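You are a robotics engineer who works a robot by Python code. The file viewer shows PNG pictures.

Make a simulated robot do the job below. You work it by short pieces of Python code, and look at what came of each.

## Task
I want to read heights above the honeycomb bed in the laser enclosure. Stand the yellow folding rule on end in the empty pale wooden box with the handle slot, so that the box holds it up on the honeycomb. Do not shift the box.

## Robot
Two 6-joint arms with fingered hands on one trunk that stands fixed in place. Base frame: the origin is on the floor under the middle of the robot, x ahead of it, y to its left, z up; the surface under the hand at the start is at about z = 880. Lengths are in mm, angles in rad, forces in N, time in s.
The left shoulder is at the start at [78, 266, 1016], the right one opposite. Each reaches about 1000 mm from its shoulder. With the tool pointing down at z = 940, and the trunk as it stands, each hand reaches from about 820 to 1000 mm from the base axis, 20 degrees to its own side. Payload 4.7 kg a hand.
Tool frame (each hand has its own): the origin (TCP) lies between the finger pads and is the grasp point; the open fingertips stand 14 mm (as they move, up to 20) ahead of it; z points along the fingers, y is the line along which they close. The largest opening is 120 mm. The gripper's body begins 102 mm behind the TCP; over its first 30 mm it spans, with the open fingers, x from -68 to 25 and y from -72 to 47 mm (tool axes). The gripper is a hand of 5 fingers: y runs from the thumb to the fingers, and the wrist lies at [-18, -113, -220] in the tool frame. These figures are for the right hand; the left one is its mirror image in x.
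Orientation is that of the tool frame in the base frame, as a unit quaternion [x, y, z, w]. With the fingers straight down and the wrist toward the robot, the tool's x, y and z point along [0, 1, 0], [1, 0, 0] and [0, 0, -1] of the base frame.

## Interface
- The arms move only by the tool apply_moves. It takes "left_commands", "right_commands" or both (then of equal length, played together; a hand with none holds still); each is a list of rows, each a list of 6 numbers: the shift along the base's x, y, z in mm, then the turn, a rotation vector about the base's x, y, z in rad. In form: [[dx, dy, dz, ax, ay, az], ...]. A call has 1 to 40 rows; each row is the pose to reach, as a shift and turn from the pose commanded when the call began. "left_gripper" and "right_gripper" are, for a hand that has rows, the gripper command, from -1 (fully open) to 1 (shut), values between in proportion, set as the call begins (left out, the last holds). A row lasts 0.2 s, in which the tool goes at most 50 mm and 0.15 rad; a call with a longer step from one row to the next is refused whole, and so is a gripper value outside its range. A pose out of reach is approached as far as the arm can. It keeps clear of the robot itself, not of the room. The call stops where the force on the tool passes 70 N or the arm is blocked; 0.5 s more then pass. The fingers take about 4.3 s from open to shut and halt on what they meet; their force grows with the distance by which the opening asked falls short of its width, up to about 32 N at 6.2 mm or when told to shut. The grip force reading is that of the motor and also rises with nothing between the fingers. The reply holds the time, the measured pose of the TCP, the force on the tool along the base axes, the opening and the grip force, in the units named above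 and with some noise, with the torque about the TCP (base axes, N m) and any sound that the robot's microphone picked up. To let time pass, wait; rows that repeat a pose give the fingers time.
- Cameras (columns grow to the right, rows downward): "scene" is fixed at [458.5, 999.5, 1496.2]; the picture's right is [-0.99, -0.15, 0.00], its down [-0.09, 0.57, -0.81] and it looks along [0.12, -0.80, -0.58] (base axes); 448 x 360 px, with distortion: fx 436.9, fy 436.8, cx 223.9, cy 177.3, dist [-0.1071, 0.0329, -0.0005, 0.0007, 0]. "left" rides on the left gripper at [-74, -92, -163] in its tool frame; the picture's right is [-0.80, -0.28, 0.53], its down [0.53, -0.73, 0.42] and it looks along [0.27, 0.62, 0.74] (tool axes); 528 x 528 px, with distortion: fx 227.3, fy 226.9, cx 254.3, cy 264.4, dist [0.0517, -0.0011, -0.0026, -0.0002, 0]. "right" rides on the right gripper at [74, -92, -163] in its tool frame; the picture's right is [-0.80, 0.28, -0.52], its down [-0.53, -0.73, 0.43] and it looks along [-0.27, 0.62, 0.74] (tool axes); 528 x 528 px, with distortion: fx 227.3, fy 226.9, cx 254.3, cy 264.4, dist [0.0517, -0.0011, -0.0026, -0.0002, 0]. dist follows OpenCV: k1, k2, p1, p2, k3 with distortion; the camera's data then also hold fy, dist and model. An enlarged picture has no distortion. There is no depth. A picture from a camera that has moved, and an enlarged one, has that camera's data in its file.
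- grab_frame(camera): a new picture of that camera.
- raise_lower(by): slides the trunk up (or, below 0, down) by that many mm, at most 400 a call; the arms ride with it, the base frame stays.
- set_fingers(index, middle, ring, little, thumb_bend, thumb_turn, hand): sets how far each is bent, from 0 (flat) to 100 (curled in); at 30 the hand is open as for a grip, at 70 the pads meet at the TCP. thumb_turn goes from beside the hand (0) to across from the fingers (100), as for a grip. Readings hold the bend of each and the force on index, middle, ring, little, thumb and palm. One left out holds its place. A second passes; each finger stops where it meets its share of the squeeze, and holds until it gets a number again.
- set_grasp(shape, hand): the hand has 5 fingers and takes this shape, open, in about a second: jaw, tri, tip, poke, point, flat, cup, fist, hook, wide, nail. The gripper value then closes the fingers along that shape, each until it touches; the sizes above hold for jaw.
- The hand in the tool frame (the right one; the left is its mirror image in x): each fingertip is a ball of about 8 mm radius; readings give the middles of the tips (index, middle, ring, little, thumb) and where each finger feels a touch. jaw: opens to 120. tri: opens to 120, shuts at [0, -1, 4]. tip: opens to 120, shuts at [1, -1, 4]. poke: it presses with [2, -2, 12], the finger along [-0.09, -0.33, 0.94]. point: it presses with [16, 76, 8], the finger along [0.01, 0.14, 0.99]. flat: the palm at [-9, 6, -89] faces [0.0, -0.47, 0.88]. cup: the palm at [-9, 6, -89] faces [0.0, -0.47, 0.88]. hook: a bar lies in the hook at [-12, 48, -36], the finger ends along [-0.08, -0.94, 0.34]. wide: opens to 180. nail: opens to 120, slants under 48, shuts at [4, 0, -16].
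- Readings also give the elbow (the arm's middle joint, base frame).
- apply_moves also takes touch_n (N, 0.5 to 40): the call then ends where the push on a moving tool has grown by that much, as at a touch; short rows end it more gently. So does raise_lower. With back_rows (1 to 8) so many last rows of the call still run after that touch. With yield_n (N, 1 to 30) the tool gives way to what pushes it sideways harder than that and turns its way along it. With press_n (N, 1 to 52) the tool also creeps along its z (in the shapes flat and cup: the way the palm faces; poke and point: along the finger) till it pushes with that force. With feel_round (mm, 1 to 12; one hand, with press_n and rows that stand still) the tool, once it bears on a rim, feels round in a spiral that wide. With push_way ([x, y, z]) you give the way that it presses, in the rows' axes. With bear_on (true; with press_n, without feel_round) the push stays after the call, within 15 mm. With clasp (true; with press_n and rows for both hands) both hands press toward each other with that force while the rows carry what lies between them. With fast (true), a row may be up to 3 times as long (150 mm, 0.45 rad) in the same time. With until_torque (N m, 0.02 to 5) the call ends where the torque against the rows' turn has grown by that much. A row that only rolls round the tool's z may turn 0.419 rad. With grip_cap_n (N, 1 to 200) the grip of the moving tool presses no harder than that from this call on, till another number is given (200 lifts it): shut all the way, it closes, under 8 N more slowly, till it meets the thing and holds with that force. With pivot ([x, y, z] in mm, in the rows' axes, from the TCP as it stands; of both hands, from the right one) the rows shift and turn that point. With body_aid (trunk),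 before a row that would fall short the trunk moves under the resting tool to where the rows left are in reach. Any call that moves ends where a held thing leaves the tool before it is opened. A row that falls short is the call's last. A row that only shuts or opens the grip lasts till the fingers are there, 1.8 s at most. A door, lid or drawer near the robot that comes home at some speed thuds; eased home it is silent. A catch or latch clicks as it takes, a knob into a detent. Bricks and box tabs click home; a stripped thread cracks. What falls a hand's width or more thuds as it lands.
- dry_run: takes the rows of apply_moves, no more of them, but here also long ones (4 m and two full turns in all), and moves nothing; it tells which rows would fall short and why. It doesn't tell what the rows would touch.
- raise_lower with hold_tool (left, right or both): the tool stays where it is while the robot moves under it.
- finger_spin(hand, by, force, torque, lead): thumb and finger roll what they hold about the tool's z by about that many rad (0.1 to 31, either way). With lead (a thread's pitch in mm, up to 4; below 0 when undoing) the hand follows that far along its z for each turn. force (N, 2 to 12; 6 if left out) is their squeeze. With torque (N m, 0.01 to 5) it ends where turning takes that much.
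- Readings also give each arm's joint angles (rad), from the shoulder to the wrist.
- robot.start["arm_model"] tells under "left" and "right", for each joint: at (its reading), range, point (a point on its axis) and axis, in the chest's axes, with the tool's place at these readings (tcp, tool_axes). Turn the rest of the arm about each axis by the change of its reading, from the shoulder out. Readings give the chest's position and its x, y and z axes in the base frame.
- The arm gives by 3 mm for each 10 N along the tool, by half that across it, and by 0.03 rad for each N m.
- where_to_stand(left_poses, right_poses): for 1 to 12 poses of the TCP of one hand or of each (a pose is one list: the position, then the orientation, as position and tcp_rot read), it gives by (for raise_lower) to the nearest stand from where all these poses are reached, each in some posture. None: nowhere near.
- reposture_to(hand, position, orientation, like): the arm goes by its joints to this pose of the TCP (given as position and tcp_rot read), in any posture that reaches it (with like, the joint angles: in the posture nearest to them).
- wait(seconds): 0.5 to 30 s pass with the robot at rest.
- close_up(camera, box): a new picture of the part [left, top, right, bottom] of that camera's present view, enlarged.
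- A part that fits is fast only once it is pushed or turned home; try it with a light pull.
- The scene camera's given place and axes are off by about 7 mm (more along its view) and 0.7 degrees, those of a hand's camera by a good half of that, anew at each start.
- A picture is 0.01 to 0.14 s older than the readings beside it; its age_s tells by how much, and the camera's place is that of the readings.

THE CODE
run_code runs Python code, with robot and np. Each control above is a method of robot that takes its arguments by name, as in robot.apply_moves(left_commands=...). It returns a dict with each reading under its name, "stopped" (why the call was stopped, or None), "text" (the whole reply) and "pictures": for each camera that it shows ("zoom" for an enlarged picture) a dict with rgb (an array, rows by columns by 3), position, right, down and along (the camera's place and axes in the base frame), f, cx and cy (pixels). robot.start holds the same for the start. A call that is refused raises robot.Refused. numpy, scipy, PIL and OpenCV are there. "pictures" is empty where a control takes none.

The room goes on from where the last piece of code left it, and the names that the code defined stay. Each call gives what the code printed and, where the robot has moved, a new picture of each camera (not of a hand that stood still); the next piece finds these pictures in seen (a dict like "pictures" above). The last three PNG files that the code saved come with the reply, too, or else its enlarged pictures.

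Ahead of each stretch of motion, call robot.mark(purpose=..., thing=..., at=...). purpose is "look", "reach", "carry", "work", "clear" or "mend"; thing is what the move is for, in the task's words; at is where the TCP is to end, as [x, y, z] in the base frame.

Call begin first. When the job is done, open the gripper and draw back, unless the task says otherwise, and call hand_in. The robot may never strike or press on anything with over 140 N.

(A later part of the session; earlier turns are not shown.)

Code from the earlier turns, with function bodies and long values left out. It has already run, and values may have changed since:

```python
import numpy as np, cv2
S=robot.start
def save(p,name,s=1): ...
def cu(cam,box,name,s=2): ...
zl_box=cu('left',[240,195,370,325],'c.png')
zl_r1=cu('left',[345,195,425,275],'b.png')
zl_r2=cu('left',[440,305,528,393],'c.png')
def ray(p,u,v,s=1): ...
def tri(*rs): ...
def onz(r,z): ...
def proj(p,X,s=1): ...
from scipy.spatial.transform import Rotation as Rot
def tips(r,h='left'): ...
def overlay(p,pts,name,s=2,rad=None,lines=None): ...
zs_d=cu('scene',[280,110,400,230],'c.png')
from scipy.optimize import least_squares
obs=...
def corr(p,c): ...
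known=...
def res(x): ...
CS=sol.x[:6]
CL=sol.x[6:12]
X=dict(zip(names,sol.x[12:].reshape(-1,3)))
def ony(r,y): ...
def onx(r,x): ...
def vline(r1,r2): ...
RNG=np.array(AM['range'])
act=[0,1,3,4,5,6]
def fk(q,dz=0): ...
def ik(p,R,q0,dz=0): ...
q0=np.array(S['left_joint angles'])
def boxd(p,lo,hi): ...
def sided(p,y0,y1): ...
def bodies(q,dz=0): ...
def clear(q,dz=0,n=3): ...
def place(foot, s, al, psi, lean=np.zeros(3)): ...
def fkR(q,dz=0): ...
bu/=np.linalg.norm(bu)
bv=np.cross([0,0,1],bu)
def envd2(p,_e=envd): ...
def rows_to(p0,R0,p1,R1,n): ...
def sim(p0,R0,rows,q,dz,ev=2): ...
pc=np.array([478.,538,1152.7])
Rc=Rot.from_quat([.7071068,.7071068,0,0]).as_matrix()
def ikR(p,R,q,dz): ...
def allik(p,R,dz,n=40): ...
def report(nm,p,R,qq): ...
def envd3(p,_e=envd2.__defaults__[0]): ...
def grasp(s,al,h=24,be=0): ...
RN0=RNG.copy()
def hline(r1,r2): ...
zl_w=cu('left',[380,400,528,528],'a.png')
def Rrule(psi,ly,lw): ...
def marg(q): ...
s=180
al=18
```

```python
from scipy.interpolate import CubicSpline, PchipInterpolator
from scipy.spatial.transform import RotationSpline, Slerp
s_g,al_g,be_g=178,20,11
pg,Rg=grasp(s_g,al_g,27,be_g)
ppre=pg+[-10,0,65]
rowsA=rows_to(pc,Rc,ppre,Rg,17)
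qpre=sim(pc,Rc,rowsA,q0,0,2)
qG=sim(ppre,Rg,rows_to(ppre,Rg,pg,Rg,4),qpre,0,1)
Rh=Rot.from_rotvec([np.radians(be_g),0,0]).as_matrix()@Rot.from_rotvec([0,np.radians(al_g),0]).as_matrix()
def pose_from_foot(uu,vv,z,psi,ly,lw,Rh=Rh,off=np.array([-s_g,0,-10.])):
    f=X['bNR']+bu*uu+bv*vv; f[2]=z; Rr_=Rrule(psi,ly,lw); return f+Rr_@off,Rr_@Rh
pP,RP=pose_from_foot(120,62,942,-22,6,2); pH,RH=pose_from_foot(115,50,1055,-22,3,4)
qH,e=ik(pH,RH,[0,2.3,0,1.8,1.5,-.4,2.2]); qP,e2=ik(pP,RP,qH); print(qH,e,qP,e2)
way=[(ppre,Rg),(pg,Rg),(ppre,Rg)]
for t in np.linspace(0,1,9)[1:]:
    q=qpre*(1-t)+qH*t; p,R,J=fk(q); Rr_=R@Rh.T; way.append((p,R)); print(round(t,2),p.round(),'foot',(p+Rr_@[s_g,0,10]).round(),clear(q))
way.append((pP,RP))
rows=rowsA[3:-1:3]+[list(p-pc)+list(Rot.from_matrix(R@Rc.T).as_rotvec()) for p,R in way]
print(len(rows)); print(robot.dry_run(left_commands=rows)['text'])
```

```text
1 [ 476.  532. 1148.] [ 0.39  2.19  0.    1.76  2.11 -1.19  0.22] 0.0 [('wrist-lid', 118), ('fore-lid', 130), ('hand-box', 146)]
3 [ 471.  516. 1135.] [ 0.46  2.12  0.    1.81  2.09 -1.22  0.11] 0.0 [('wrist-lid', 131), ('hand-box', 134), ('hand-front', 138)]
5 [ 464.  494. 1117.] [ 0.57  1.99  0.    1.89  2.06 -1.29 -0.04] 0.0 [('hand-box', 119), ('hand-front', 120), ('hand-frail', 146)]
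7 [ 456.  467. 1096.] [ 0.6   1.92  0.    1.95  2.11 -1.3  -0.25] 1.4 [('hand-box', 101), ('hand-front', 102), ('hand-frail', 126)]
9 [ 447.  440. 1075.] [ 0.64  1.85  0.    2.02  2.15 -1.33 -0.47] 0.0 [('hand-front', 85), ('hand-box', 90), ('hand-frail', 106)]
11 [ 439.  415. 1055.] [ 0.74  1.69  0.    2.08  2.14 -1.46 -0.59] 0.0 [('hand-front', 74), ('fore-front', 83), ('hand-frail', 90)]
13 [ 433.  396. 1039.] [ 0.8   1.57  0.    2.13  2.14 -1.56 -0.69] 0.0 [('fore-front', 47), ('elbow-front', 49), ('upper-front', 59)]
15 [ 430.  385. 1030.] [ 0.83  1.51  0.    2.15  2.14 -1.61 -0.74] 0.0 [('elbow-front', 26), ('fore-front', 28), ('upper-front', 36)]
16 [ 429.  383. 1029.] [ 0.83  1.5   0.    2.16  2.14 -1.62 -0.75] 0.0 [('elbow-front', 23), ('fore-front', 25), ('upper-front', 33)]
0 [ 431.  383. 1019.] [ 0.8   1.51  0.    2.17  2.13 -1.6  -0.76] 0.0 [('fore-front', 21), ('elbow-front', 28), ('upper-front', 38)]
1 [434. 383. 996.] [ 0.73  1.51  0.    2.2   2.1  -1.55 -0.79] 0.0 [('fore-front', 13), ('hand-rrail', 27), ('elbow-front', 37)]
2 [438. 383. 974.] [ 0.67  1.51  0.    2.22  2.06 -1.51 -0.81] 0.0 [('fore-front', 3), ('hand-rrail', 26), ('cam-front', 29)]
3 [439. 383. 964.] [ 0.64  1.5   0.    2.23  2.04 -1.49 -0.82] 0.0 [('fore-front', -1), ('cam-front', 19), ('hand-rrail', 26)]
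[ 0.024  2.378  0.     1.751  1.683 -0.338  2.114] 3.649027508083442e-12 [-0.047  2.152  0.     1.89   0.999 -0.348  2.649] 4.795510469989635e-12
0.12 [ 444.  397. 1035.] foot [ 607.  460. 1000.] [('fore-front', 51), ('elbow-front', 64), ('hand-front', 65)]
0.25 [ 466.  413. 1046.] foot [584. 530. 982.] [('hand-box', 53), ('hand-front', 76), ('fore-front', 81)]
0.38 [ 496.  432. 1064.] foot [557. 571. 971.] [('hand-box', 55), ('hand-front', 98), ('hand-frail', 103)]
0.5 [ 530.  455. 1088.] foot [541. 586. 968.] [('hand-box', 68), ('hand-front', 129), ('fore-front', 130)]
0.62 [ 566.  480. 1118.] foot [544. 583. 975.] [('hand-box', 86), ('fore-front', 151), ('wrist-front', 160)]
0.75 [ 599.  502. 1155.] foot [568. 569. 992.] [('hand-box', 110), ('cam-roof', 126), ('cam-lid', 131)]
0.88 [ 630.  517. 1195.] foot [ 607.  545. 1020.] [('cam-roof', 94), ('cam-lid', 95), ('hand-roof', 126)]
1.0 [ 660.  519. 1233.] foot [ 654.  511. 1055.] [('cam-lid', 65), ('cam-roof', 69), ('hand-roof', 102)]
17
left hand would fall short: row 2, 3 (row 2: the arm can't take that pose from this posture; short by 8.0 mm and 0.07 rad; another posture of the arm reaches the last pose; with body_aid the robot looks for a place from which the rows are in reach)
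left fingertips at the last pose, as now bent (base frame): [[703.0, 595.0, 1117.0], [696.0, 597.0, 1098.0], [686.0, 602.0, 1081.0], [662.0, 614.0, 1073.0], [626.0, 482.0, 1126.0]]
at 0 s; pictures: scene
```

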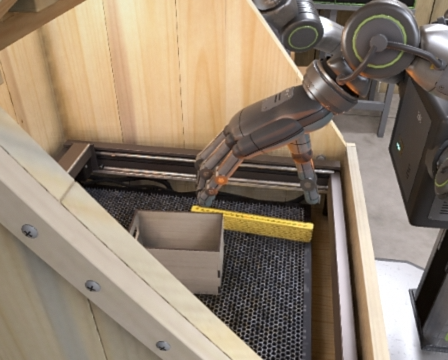

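```python
chestP=np.array(S['chest position'])+[2.7,3.0,-2.2]
qU=np.array([0,2.4,0,2.1,2.8,-.8,-1.6])
qpre,e=ik(ppre,Rg,qU); qG,e2=ik(pg,Rg,qU); print(qpre,e,qG,e2)
def jpath(qa,qb,n):
    t=np.arange(1,n+1)/n; t=t*t*(3-2*t); return [fk(qa*(1-a)+qb*a)[:2] for a in t]
def torows(p0,R0,way):
    out=[];prev=np.zeros(3)
    for p,R in way:
        rv=Rot.from_matrix(R@R0.T).as_rotvec(); n=np.linalg.norm(rv)
        if n>1e-6:
            alt=rv*(1-2*np.pi/n)
            if np.linalg.norm(alt-prev)<np.linalg.norm(rv-prev): rv=alt
        out.append([float(x) for x in np.r_[p-p0,rv]]); prev=rv
    return out
def steps(p0,R0,way):
    w=[(p0,R0)]+list(way); return max(np.linalg.norm(b[0]-a[0]) for a,b in zip(w,w[1:])),max(Rot.from_matrix(b[1]@a[1].T).magnitude() for a,b in zip(w,w[1:]))
qs,_=ik(pc,Rc,q0)
wayA=jpath(qs,qpre,18); rowsA=torows(pc,Rc,wayA); print(steps(pc,Rc,wayA)); sim(pc,Rc,rowsA,qs,0,2)
qH,e=ik(pH,RH,[0,2.3,0,1.8,1.5,-.4,2.2]); qP,e2=ik(pP,RP,qH); print(qH,e,qP,e2)
way=wayA[1::2]+[(pg,Rg),(ppre,Rg)]
for t in np.linspace(0,1,11)[1:]:
    q=qpre*(1-t)+qH*t; p,R,J=fk(q); Rr_=R@Rh.T; way.append((p,R)); print(round(t,2),p.round(),'foot',(p+Rr_@[s_g,0,10]).round(),clear(q))
way.append((pP,RP))
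print(robot.dry_run(left_commands=torows(pc,Rc,way))['text'])
```

```text
[ 0.171  2.337  0.     2.124  2.739 -0.936 -1.531] 3.346356199136496e-13 [ 0.009  2.333  0.     2.2    2.696 -0.751 -1.593] 6.946356167682656e-13
(np.float64(16.589007880337306), 0.14679570221532587)
1 [ 476.  532. 1148.] [ 0.37  2.22  0.    1.75  2.14 -1.19  0.2 ] 0.0 [('wrist-lid', 115), ('fore-lid', 127), ('hand-box', 146)]
3 [ 471.  518. 1135.] [ 0.35  2.23  0.    1.79  2.19 -1.16  0.04] 0.0 [('wrist-lid', 121), ('hand-box', 132), ('fore-lid', 133)]
5 [ 463.  498. 1117.] [ 0.32  2.25  0.    1.84  2.28 -1.13 -0.2 ] 0.0 [('hand-box', 115), ('hand-front', 127), ('wrist-lid', 129)]
7 [ 455.  475. 1096.] [ 0.29  2.27  0.    1.9   2.38 -1.09 -0.48] 0.0 [('hand-box', 95), ('hand-front', 110), ('hand-frail', 133)]
9 [ 448.  450. 1076.] [ 0.26  2.29  0.    1.96  2.48 -1.04 -0.78] 0.0 [('hand-box', 80), ('hand-front', 94), ('hand-frail', 115)]
11 [ 441.  425. 1057.] [ 0.22  2.31  0.    2.02  2.58 -1.   -1.06] 0.0 [('hand-front', 81), ('hand-box', 91), ('hand-frail', 97)]
13 [ 435.  404. 1042.] [ 0.2   2.32  0.    2.08  2.66 -0.97 -1.3 ] 0.0 [('hand-front', 72), ('hand-rrail', 74), ('hand-R', 81)]
15 [ 431.  389. 1032.] [ 0.18  2.33  0.    2.11  2.72 -0.94 -1.47] 0.0 [('hand-rrail', 53), ('hand-front', 65), ('hand-R', 67)]
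17 [ 429.  383. 1029.] [ 0.17  2.34  0.    2.12  2.74 -0.94 -1.53] 0.0 [('hand-rrail', 45), ('hand-front', 59), ('hand-R', 61)]
[ 0.038  2.376  0.     1.76   1.674 -0.35   2.123] 8.863481574966363e-12 [-0.021  2.136  0.     1.902  1.022 -0.375  2.618] 5.947949052645452e-13
0.1 [ 447.  403. 1033.] foot [ 619.  448. 1014.] [('hand-front', 72), ('hand-rrail', 75), ('hand-frail', 78)]
0.2 [ 466.  420. 1040.] foot [ 614.  516. 1012.] [('hand-box', 63), ('hand-front', 82), ('hand-frail', 87)]
0.3 [ 488.  432. 1051.] foot [ 599.  566. 1010.] [('hand-box', 54), ('hand-front', 97), ('hand-frail', 100)]
0.4 [ 513.  443. 1065.] foot [ 581.  598. 1007.] [('hand-box', 65), ('hand-front', 116), ('hand-frail', 118)]
0.5 [ 541.  454. 1083.] foot [ 568.  611. 1003.] [('hand-box', 79), ('cam-R', 133), ('hand-front', 140)]
0.6 [ 569.  465. 1105.] foot [564. 607. 999.] [('hand-box', 94), ('cam-R', 141), ('wrist-lid', 152)]
0.7 [ 597.  476. 1132.] foot [572. 592. 999.] [('hand-box', 108), ('cam-roof', 140), ('wrist-lid', 146)]
0.8 [ 622.  490. 1164.] foot [ 592.  568. 1006.] [('cam-roof', 106), ('cam-lid', 115), ('hand-box', 122)]
0.9 [ 643.  504. 1198.] foot [ 621.  540. 1025.] [('cam-roof', 82), ('cam-lid', 86), ('hand-roof', 117)]
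1.0 [ 660.  519. 1233.] foot [ 654.  511. 1055.] [('cam-lid', 65), ('cam-roof', 69), ('hand-roof', 102)]
every row is in reach
left fingertips at the last pose, as now bent (base frame): [[703.0, 595.0, 1117.0], [696.0, 597.0, 1098.0], [686.0, 602.0, 1081.0], [662.0, 614.0, 1073.0], [626.0, 482.0, 1126.0]]
at 0 s; pictures: scene
```

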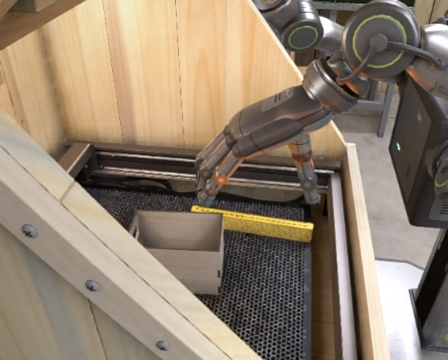

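```python
robot.mark(purpose='reach',thing='yellow folding rule',at=[float(x) for x in pg])
r=robot.set_grasp(shape='tri',hand='left')
def show(r):
    print('stopped',r['stopped'])
    for k in r:
        if k.startswith('left_') or k.startswith('chest p') or k in('t','sound','right_position'): print(k,r[k])
r=robot.apply_moves(left_commands=rowsA,left_gripper=0.33)
cmd=(wayA[-1][0].copy(),wayA[-1][1].copy())
print(r['text']); rA=r
```

```text
t: 5.8
left_position: [429.4, 381.4, 1029.7]
left_tcp_rot: [0.978, -0.059, 0.177, -0.088]
left_force: [-0.5, 1.0, -0.4]
left_wrist_torque: [0.0, -0.02, 0.02]
left_finger_gap: 41.0
left_gripper_force: 0.0
left_shape: tri
left_bend: [57.0, 57.0, 95.0, 96.0, 57.0, 100.0]
left_finger forces: [0.0, 0.0, 0.0, 0.0, 0.0, 0.0]
left_fingertips: [[-10.8, 27.8, 3.9], [9.8, 27.6, 4.0], [30.7, -8.5, -65.2], [43.4, -9.4, -73.8], [-0.1, -28.9, 3.7]]
left_joint angles: [0.18, 2.332, 0.0, 2.129, 2.728, -0.937, -1.52]
left_elbow: [72.8, 574.0, 1311.3]
right_position: [700.6, 112.5, 1233.0]
right_tcp_rot: [0.707, 0.707, -0.001, 0.001]
right_force: [0.5, 1.2, -0.7]
right_wrist_torque: [-0.01, 0.02, 0.02]
right_finger_gap: 119.4
right_gripper_force: 0.0
right_shape: jaw
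right_bend: [30.0, 30.0, 30.0, 30.0, 30.0, 97.0]
right_finger forces: [0.0, 0.1, 0.0, 0.0, 0.1, 0.0]
right_fingertips: [[6.5, 67.5, 3.8], [-12.7, 68.2, 4.3], [-32.4, 68.5, 0.5], [-50.8, 66.5, -21.8], [0.8, -69.4, 2.7]]
right_joint angles: [2.042, -0.009, 0.0, 0.7, 0.185, -2.005, 0.571]
right_elbow: [436.0, -71.5, 1210.3]
left joints allow a turn about the tool's z of: [0.175, -0.175]
trunk travel left (down, up): [-491.0, 449.0]
chest position: [3.4, 3.0, 1013.5]
chest axes: [[1.0, 0.0, -0.0035], [0.0, 1.0, -0.0025], [0.0035, 0.0025, 1.0]]
at 6 s; pictures: scene, left
```

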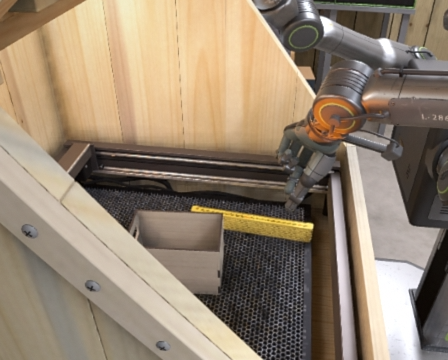

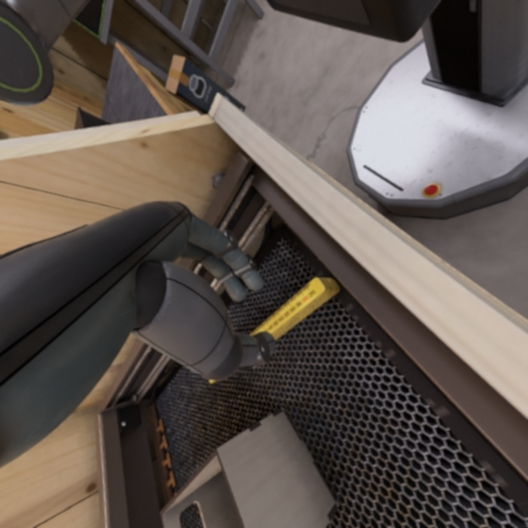

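```python
L1=seen['left']; print(L1['position'])
z1_cam=cu('scene',[350,110,430,180],'a.png')
z1_rule=cu('left',[240,255,350,365],'b.png')
z1_box=cu('left',[150,380,350,528],'c.png')
```

```text
[ 309.8  458.3 1173.1]
a.png (358, 448, 3) 2180.5 -620.4 344.1 [ 458.5  999.5 1496.2] [ 0.12  -0.805 -0.581]
b.png (528, 528, 3) 1095.5 69.8 45.2 [ 309.8  458.3 1173.1] [ 0.458 -0.534 -0.711]
c.png (528, 528, 3) 611.8 274.9 -169.8 [ 309.8  458.3 1173.1] [ 0.458 -0.534 -0.711]
at 6 s; pictures: a.png, b.png, c.png
```

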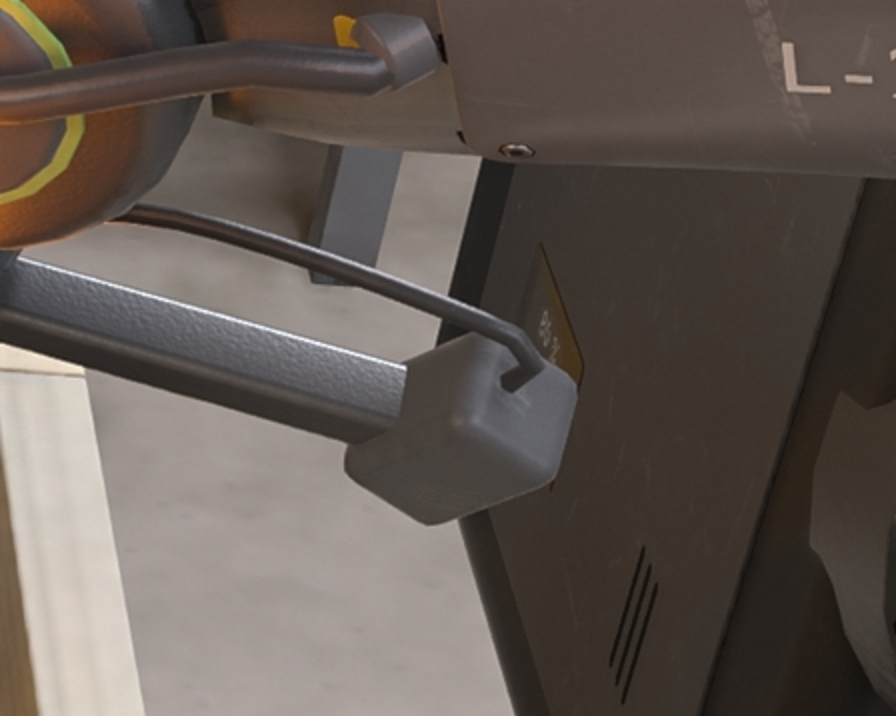

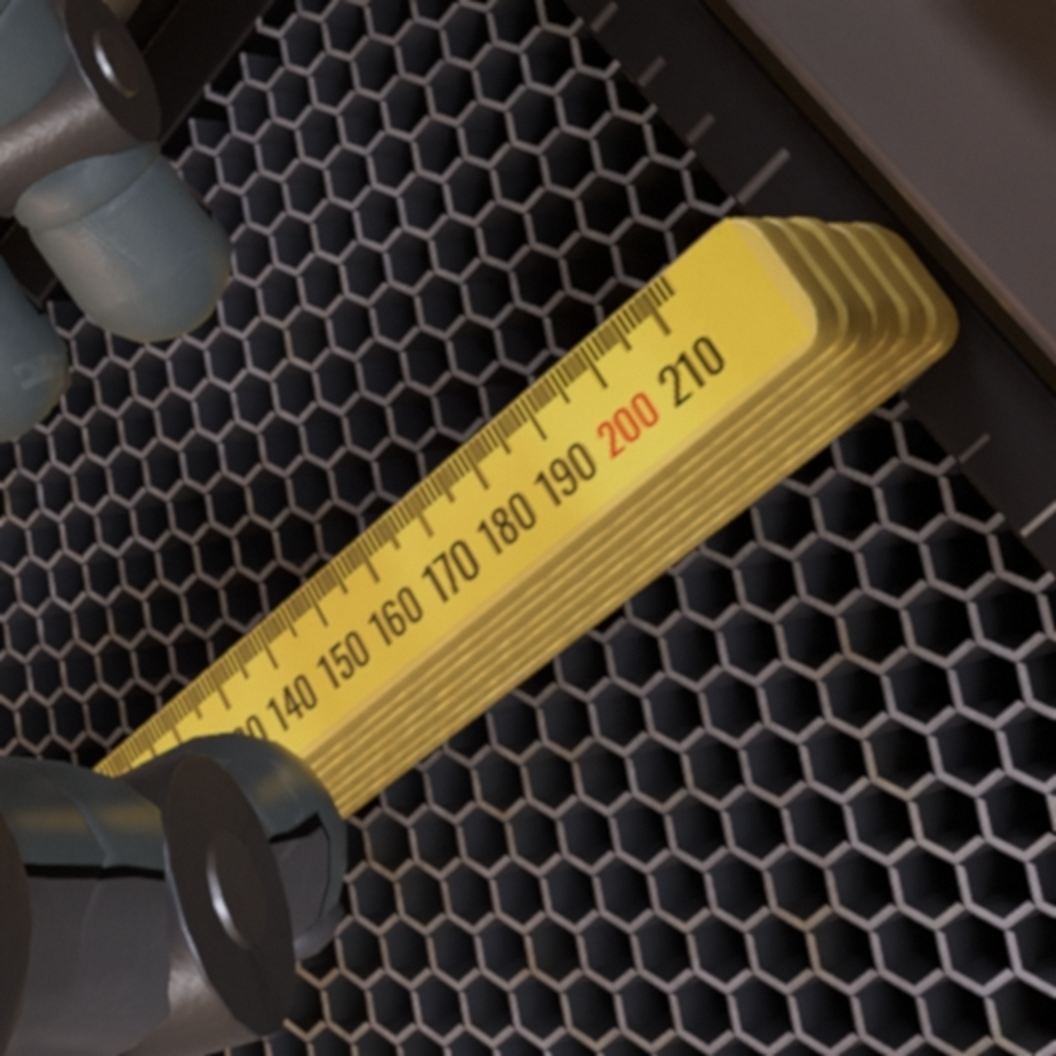

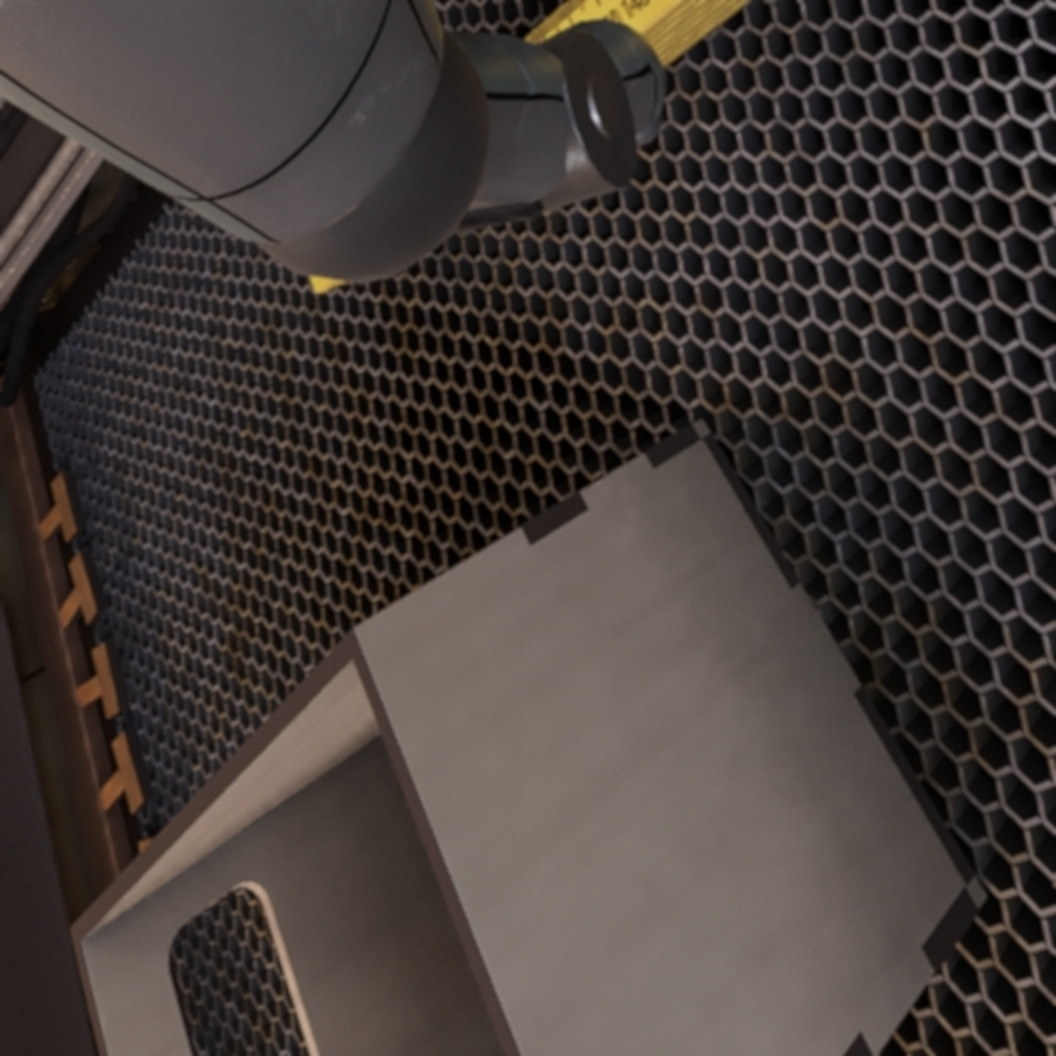

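```python
def corrH(p,c,e=None):
    M=np.stack([p['right'],p['down'],p['along']],1); cc=np.r_[M@c[:3],M@c[3:]]
    if e is not None: cc=cc+e
    return corr(p,cc)
obs['bFR'].append(('m',z1_box,70,926,2)); obs['bNR'].append(('m',z1_box,354,628,2)); obs['bNLb'].append(('m',z1_box,985,898,2))
obs['r200'].append(('m',z1_rule,628,425,2)); obs['rNR'].append(('m',z1_rule,728,217,2)); obs['rNL'].append(('m',z1_rule,806,347,2))
obs['bNRb']=[('l',zl_box,932,747,2),('m',z1_box,703,416,2)]
obs['rFL']=[('l',zl_r1,326,343,2),('m',z1_box,314,293,2)]
obs['t200']=[('l',zl_r2,521,462,2),('m',z1_rule,605,387,2)]
obs['t160']=[('l',zl_r2,208,71,2),('m',z1_rule,378,582,2)]
names=list(obs)
X0=np.array([tri(*[ray(p,u,v,s) for c,p,u,v,s in obs[n]])[0] for n in names])
def camof(x,c,p):
    if c=='s': return corr(p,x[:6])
    return corrH(p,x[6:12],x[12:18] if c=='l' else x[18:24])
def res(x):
    X=dict(zip(names,x[24:].reshape(-1,3))); r=[]
    r+=list(x[:3]/5)+list(x[3:6]/0.008)+list(x[6:9]/2.5)+list(x[9:12]/0.005)
    for k in(12,18): r+=list(x[k:k+3]/.5)+list(x[k+3:k+6]/.002)
    for n in names:
        for c,p,u,v,s in obs[n]:
            o,d=ray(camof(x,c,p),u,v,s); r+=list(np.cross(X[n]-o,d)/0.6)
    for c,p,K,u,v,s in known:
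        o,d=ray(camof(x,c,p),u,v,s); r+=list(np.cross(K-o,d)/1.2)
    r+=[(X['bFR'][2]-X['bNR'][2])/.5,(X['bNL'][2]-X['bNR'][2])/.5]+list((X['bNL']-X['bNLb'])[:2]/.5)+list((X['bNR']-X['bNRb'])[:2]/.5)
    r+=[(X[k][2]-X['r100'][2])/.5 for k in('rivet','rFR','r200','rNR','rNL','rFL','t200','t160')]
    r+=[(X['rNLb'][2]-X['bNLb'][2])/1.5,(X['bNRb'][2]-X['bNLb'][2])/.5]
    return np.array(r)
sol=least_squares(res,np.r_[np.zeros(24),X0.ravel()],x_scale='jac')
print(sol.cost,sol.x[:24]); CS=sol.x[:6]; CH=sol.x[6:12]; Xold=X
X=dict(zip(names,sol.x[24:].reshape(-1,3)))
for n in names: print(n,X[n],X[n]-Xold.get(n,X[n]))
print(np.linalg.norm(X['t200']-X['t160']))
X['bFL']=onz(ray(camof(sol.x,'l',zl_box),74,343,2),X['bNL'][2]); print(X['bFL'])
print(tips(rA))
overlay(corrH(z1_rule,CH),tips(rA)[[0,1,4]],'a.png',1.5,8)
```

```text
11.490664072557289 [-2.851  2.548  2.826 -0.008 -0.003  0.006  1.312  0.867 -2.276 -0.003 -0.001  0.003  0.077 -0.017  0.023  0.     0.    -0.    -0.015  0.174  0.025
  0.    -0.     0.   ]
bFR [ 690.467  464.15  1035.331] [ 0.291 -0.44  -0.07 ]
bNR [ 543.676  450.187 1035.274] [-0.171 -0.889 -0.196]
bNL [ 535.04   540.421 1035.3  ] [-0.155 -0.201 -0.157]
bNLb [534.921 540.318 936.787] [-0.202 -0.161 -0.075]
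rivet [606.641 368.056 971.109] [-0.161 -0.415  0.378]
rFR [615.918 360.042 970.944] [-0.131 -0.436  0.343]
r100 [509.259 378.848 971.042] [-0.272 -0.518  0.38 ]
r200 [412.594 386.981 970.97 ] [-0.454 -0.757  0.306]
rNR [388.988 378.907 971.089] [-0.454 -0.765  0.355]
rNL [390.216 394.172 971.205] [ 0.07  -0.474  0.59 ]
rNLb [389.951 393.645 936.893] [-0.409 -0.73   0.154]
screw [ 845.03   323.073 1013.913] [ 0.15  -0.226  0.385]
gantry [ 836.52   290.524 1047.916] [ 0.27  -0.363  0.349]
railend [ 911.522  259.687 1034.836] [ 0.214 -0.204  0.464]
bNRb [543.624 449.99  936.584] [0. 0. 0.]
rFL [616.829 374.892 971.062] [0. 0. 0.]
t200 [411.93  382.274 971.034] [0. 0. 0.]
t160 [450.557 379.141 971.003] [0. 0. 0.]
38.753748183860395
[ 681.493  554.524 1035.3  ]
[[ 418.4    356.399 1017.104]
 [ 437.617  353.588 1023.975]
 [ 435.405  375.335 1101.762]
 [ 444.226  373.05  1114.132]
 [ 433.065  410.225 1031.839]]
at 6 s; pictures: a.png
```

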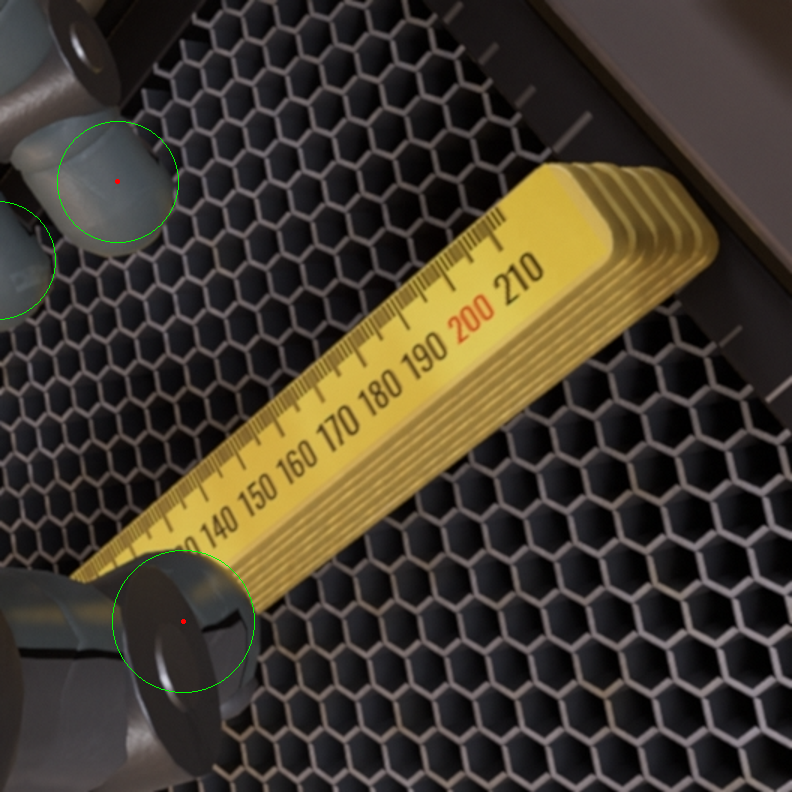

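```python
zb=936.7; far=(X['rFR']+X['rFL'])/2; near=(X['rNR']+X['rNL'])/2; ax=far-near; ax[2]=0; LEN=np.linalg.norm(ax); ax/=LEN
d=ax*10+[0,0.5,zb+24-1029.7]
rows=rows_to(cmd[0],cmd[1],cmd[0]+d,cmd[1],8)
r=robot.apply_moves(left_commands=rows); cmd=(cmd[0]+d,cmd[1]); show(r); print(tips(r))
if r['stopped'] is None and max(r['left_finger forces'])<1 and np.linalg.norm(r['left_force'])<4:
    rOpen=r
    r=robot.apply_moves(left_commands=[[0]*6],left_gripper=1); show(r); print(tips(r))
rG=r
```

```text
stopped None
t 7.8
left_position [439.0, 381.6, 959.8]
left_tcp_rot [0.978, -0.059, 0.177, -0.088]
left_force [0.0, 0.4, 0.4]
left_wrist_torque [0.0, 0.01, -0.02]
left_finger_gap 41.0
left_gripper_force 0.0
left_shape tri
left_bend [57.0, 57.0, 95.0, 96.0, 57.0, 100.0]
left_finger forces [0.0, 0.1, 0.0, 0.0, 0.0, 0.1]
left_fingertips [[-10.8, 27.8, 3.9], [9.8, 27.6, 4.0], [30.7, -8.5, -65.2], [43.4, -9.4, -73.8], [-0.1, -28.9, 3.7]]
left_joint angles [0.012, 2.325, 0.0, 2.213, 2.672, -0.744, -1.574]
left_elbow [100.8, 577.3, 1307.3]
right_position [700.7, 112.5, 1232.9]
chest position [3.6, 3.0, 1013.5]
[[ 428.     356.599  947.204]
 [ 447.217  353.788  954.075]
 [ 445.005  375.535 1031.862]
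 [ 453.826  373.25  1044.232]
 [ 442.665  410.425  961.939]]
stopped None
t 10.4
left_position [439.1, 381.4, 960.2]
left_tcp_rot [0.979, -0.058, 0.177, -0.086]
left_force [1.1, 0.5, 0.2]
left_mean force [-0.1, -0.3, 0.24]
left_wrist_torque [-0.01, -0.02, 0.02]
left_finger_gap 12.4
left_gripper_force 32.0
left_shape tri
left_bend [67.0, 67.0, 99.0, 100.0, 64.0, 100.0]
left_finger forces [12.9, 16.3, 0.0, 0.1, 29.3, 0.1]
left_fingertips [[-10.3, 13.3, 4.7], [7.5, 13.0, 4.0], [29.2, -6.9, -74.9], [42.8, -8.7, -81.5], [0.1, -15.0, 2.7]]
left_touch [[-10.7, 8.6, 5.4], [8.1, 7.6, 4.2], None, None, [0.3, -9.4, 1.9]]
left_joint angles [0.014, 2.323, 0.0, 2.211, 2.672, -0.745, -1.574]
left_elbow [100.1, 579.3, 1308.9]
right_position [700.7, 112.5, 1233.0]
chest position [3.5, 3.0, 1013.5]
[[ 430.084  370.563  949.887]
 [ 446.425  368.191  956.578]
 [ 440.157  372.88  1040.428]
 [ 450.612  371.709 1051.432]
 [ 441.401  396.462  960.575]]
at 10 s; pictures: scene, left
```

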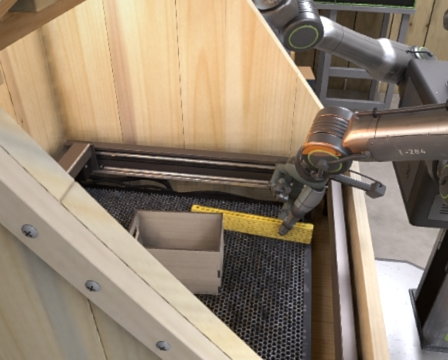

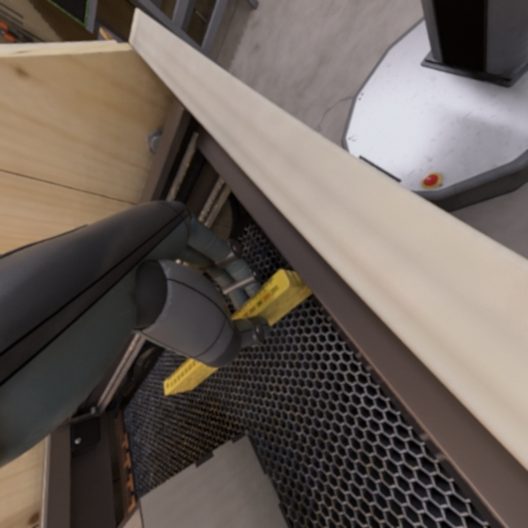

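```python
z2_n=cu('left',[230,255,320,345],'a.png')
z2_f=cu('left',[150,335,230,415],'b.png')
z2_s=cu('scene',[185,180,325,280],'c.png')
```

```text
a.png (528, 528, 3) 1335.5 142.9 55.2 [ 319.5  457.6 1105. ] [ 0.458 -0.535 -0.711]
b.png (528, 528, 3) 1518.4 686.9 -465.0 [ 319.5  457.6 1105. ] [ 0.458 -0.535 -0.711]
c.png (358, 448, 3) 1384.3 124.0 10.2 [ 458.5  999.5 1496.2] [ 0.12  -0.805 -0.581]
at 10 s; pictures: a.png, b.png, c.png
```

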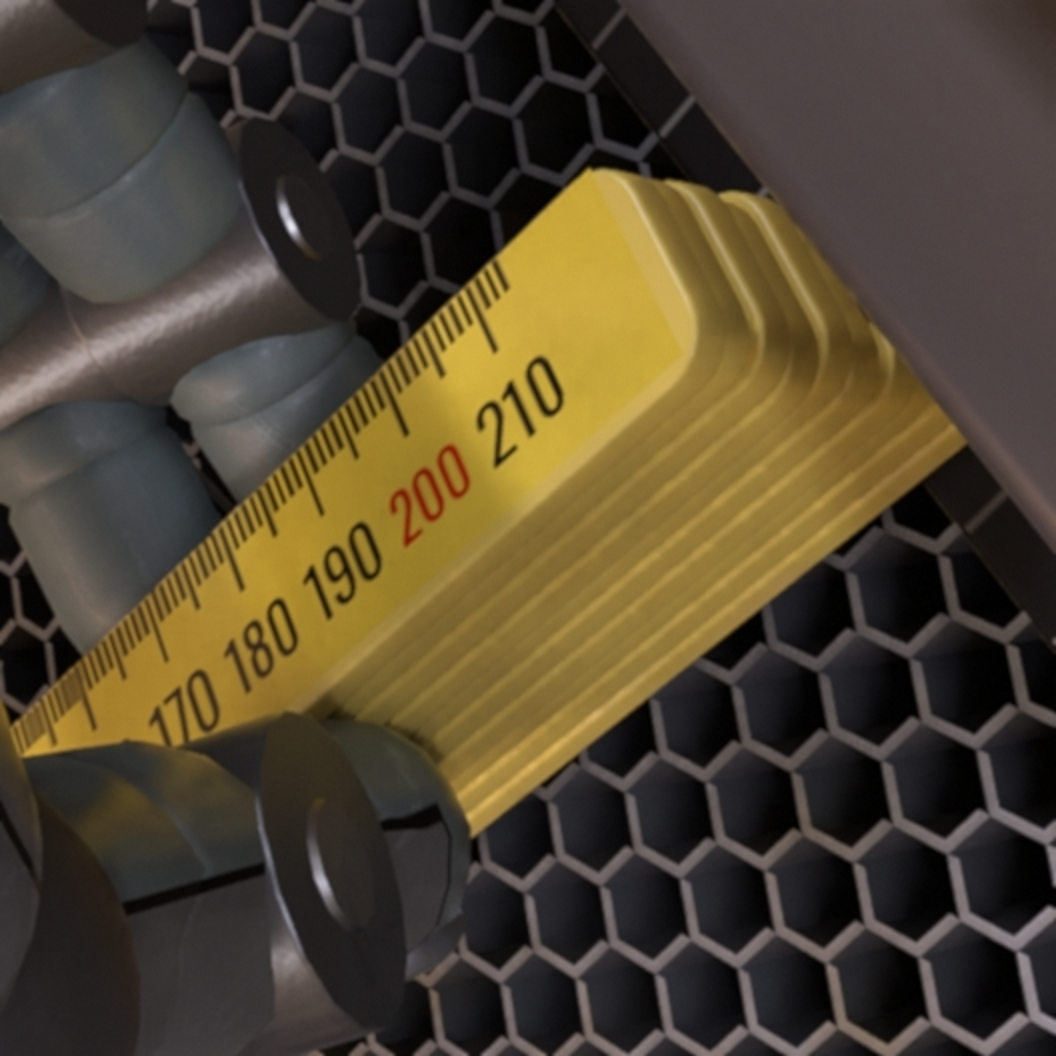

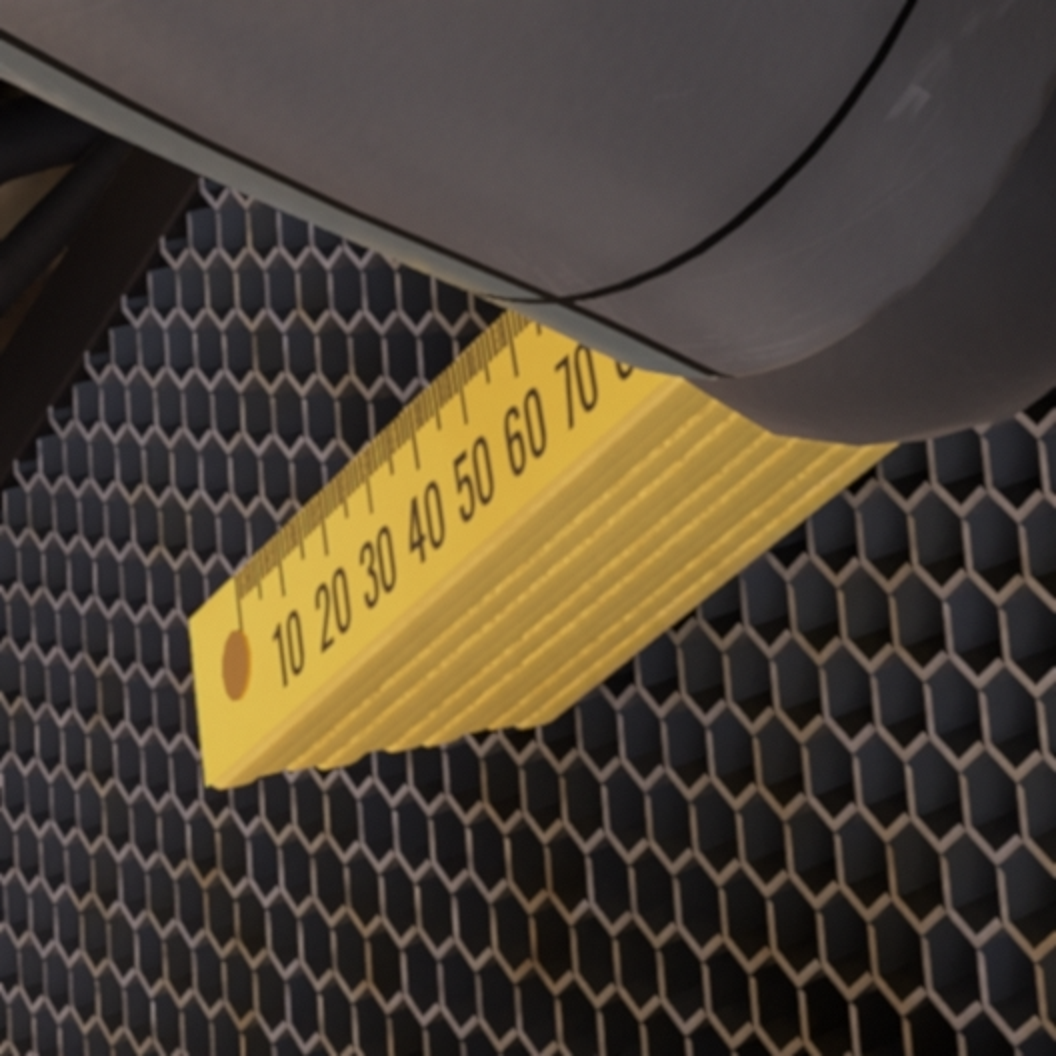

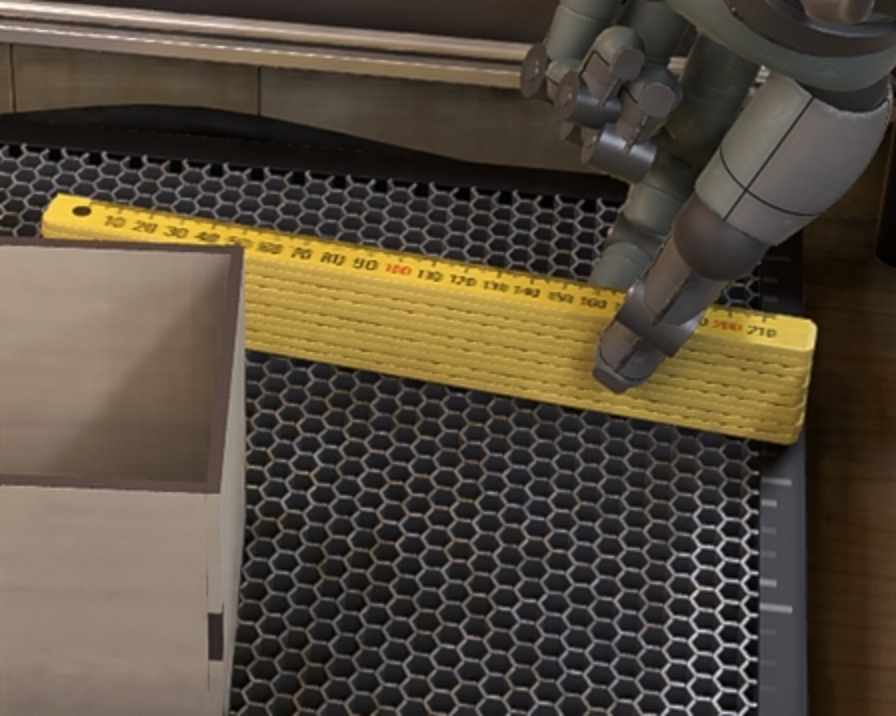

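```python
O0=far.copy(); O0[2]=(971.05+zb)/2; Rr0=np.stack([ax,np.cross([0,0,-1],ax),[0,0,-1.]],1)
M={k:Rr0.T@(X[k]-O0) for k in('rivet','rFR','rFL','r100','r200','rNR','rNL','t200','t160','rNLb')}
print(M)
def fitrule(ob,edges,O,Rr_):
    def f(x):
        R=Rot.from_rotvec(x[3:]).as_matrix()@Rr_; r=[]
        for k,(o,d),w in ob: r+=list(w*np.cross(O+x[:3]+R@M[k]-o,d))
        for yz,(o,d),w in edges:
            n=np.cross(R[:,0],d); n/=np.linalg.norm(n); r.append(w*(O+x[:3]+R@[0,yz[0],yz[1]]-o)@n)
        return np.array(r)
    s=least_squares(f,np.zeros(6),x_scale=[1,1,1,.01,.01,.01]); print('fit max res',np.abs(s.fun).max().round(2))
    return O+s.x[:3],Rot.from_rotvec(s.x[3:]).as_matrix()@Rr_
a=corrH(z2_n,CH); b=corrH(z2_f,CH); c=corr(z2_s,CS)
ob=[('rNR',ray(a,590,169,2),1),('rNL',ray(a,685,355,2),1),('r200',ray(a,430,495,2),1),('t200',ray(a,406,434,2),1),('t160',ray(a,95,729,2),1),
('rivet',ray(b,236,666,2),1),('rFR',ray(b,188,622,2),1),('rFL',ray(b,205,785,2),1),
('rivet',ray(c,81,211,2),1),('r100',ray(c,398,269,2),1),('r200',ray(c,728,326,2),1),('rNLb',ray(c,792,444,2),1)]
ed=[((-7.5,17.1),ray(a,700,655,2),1),((-7.5,17.1),ray(b,720,587,2),1)]
O1,Rr1=fitrule(ob,ed,O0,Rr0)
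print(O1-O0,np.degrees(Rot.from_matrix(Rr0.T@Rr1).as_rotvec()))
def pose(r): return np.array(r['left_position']),Rot.from_quat(r['left_tcp_rot']).as_matrix()
pt,Rt=pose(rG); Rh=Rr1.T@Rt; off=Rr1.T@(pt-O1); print(Rh,off)
bu=X['bFR']-X['bNR']+X['bFL']-X['bNL']; bu[2]=0; bu/=np.linalg.norm(bu); bv=np.cross([0,0,1],bu)
def inbox(P): P=np.atleast_2d(P); d=P-X['bNR']; return np.stack([d@bu,d@bv,P[:,2]],1)
print(inbox([X[k] for k in('bFR','bFL','bNL')]))
cl=camof(sol.x,'l',zl_box)
print('inner corners',inbox([onz(ray(cl,u,v,2),1035.3) for u,v in[(93,342),(393,96),(779,537),(371,828)]]))
fl=onz(ray(cl,93,342,2),1035.3); print('floor',onx(ray(cl,288,523,2),fl[0]),fl)
```

```text
{'rivet': array([ -9.747,   0.229, -17.234]), 'rFR': array([  0.168,   7.437, -17.069]), 'rFL': array([ -0.168,  -7.437, -17.187]), 'r100': array([-107.691,   -2.364,  -17.167]), 'r200': array([-204.698,   -2.367,  -17.095]), 'rNR': array([-227.545,    7.657,  -17.214]), 'rNL': array([-227.6  ,   -7.657,  -17.33 ]), 't200': array([-204.965,    2.379,  -17.159]), 't160': array([-166.211,    2.264,  -17.128]), 'rNLb': array([-227.82 ,   -7.11 ,   16.982])}
fit max res 0.34
[ 0.164 -1.395 -0.285] [ 7.304 -0.     1.225]
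[[ 0.94   0.02   0.34 ]
 [ 0.002  0.998 -0.066]
 [-0.341  0.062  0.938]] [-178.074    2.557   -6.746]
[[ 147.453   -0.086 1035.331]
 [ 147.131   90.732 1035.3  ]
 [   0.      90.646 1035.3  ]]
inner corners [[ 143.479   86.855 1035.3  ]
 [ 144.002    3.497 1035.3  ]
 [   3.622    3.41  1035.3  ]
 [   3.684   87.284 1035.3  ]]
floor [678.227 549.413 942.289] [ 678.227  550.316 1035.3  ]
at 10 s; pictures: none, as the robot has not moved
```

```python
pP,RP=pose_from_foot(120,62,941,-22,6,2,Rh,off)
robot.mark(purpose='carry',thing='yellow folding rule',at=[float(x) for x in pP])
d=np.array([-16,3,95.])
rows=rows_to(cmd[0],cmd[1],cmd[0]+d,cmd[1],8)
print(robot.dry_run(left_commands=rows)['text']); sim(*cmd,rows,np.array(r['left_joint angles']),0,4)
r=robot.apply_moves(left_commands=rows); cmd=(cmd[0]+d,cmd[1]); show(r); rL=r
z3_n=cu('left',[230,255,320,345],'a.png')
z3_f=cu('left',[150,335,230,415],'b.png')
```

```text
every row is in reach
left fingertips at the last pose, as now bent (base frame): [[414.0, 374.0, 1046.0], [430.0, 371.0, 1052.0], [424.0, 377.0, 1135.0], [435.0, 374.0, 1146.0], [425.0, 400.0, 1055.0]]
3 [ 431.  384. 1007.] [ 0.14  2.31  0.    2.16  2.7  -0.89 -1.52] 0.0 [('hand-rrail', 33), ('hand-frail', 50), ('hand-front', 51)]
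7 [ 423.  386. 1055.] [ 0.23  2.34  0.    2.09  2.75 -1.01 -1.51] 0.0 [('hand-R', 63), ('hand-rrail', 68), ('hand-front', 70)]
stopped None
t 12.6
left_position [422.3, 383.7, 1055.5]
left_tcp_rot [0.979, -0.058, 0.175, -0.087]
left_force [0.1, 0.1, -1.9]
left_wrist_torque [0.01, 0.03, 0.0]
left_finger_gap 12.1
left_gripper_force 32.1
left_shape tri
left_bend [67.0, 67.0, 100.0, 100.0, 64.0, 100.0]
left_finger forces [13.2, 16.3, 0.1, 0.1, 29.5, 0.0]
left_fingertips [[-10.3, 13.3, 4.7], [6.4, 13.2, 4.1], [29.2, -4.9, -77.8], [43.6, -5.9, -84.3], [-2.2, -14.6, 2.9]]
left_touch [[-10.0, 8.2, 3.4], [7.2, 7.4, 4.3], None, None, [-1.2, -9.7, 2.3]]
left_joint angles [0.237, 2.337, 0.0, 2.091, 2.751, -1.014, -1.503]
left_elbow [60.4, 574.5, 1314.2]
right_position [700.8, 112.5, 1233.0]
chest position [3.5, 3.0, 1013.5]
a.png (528, 528, 3) 1335.5 142.9 55.2 [ 304.9  459.7 1198.6] [ 0.456 -0.535 -0.711]
b.png (528, 528, 3) 1518.4 686.9 -465.0 [ 304.9  459.7 1198.6] [ 0.456 -0.535 -0.711]
at 13 s; pictures: scene, left, a.png, b.png
```

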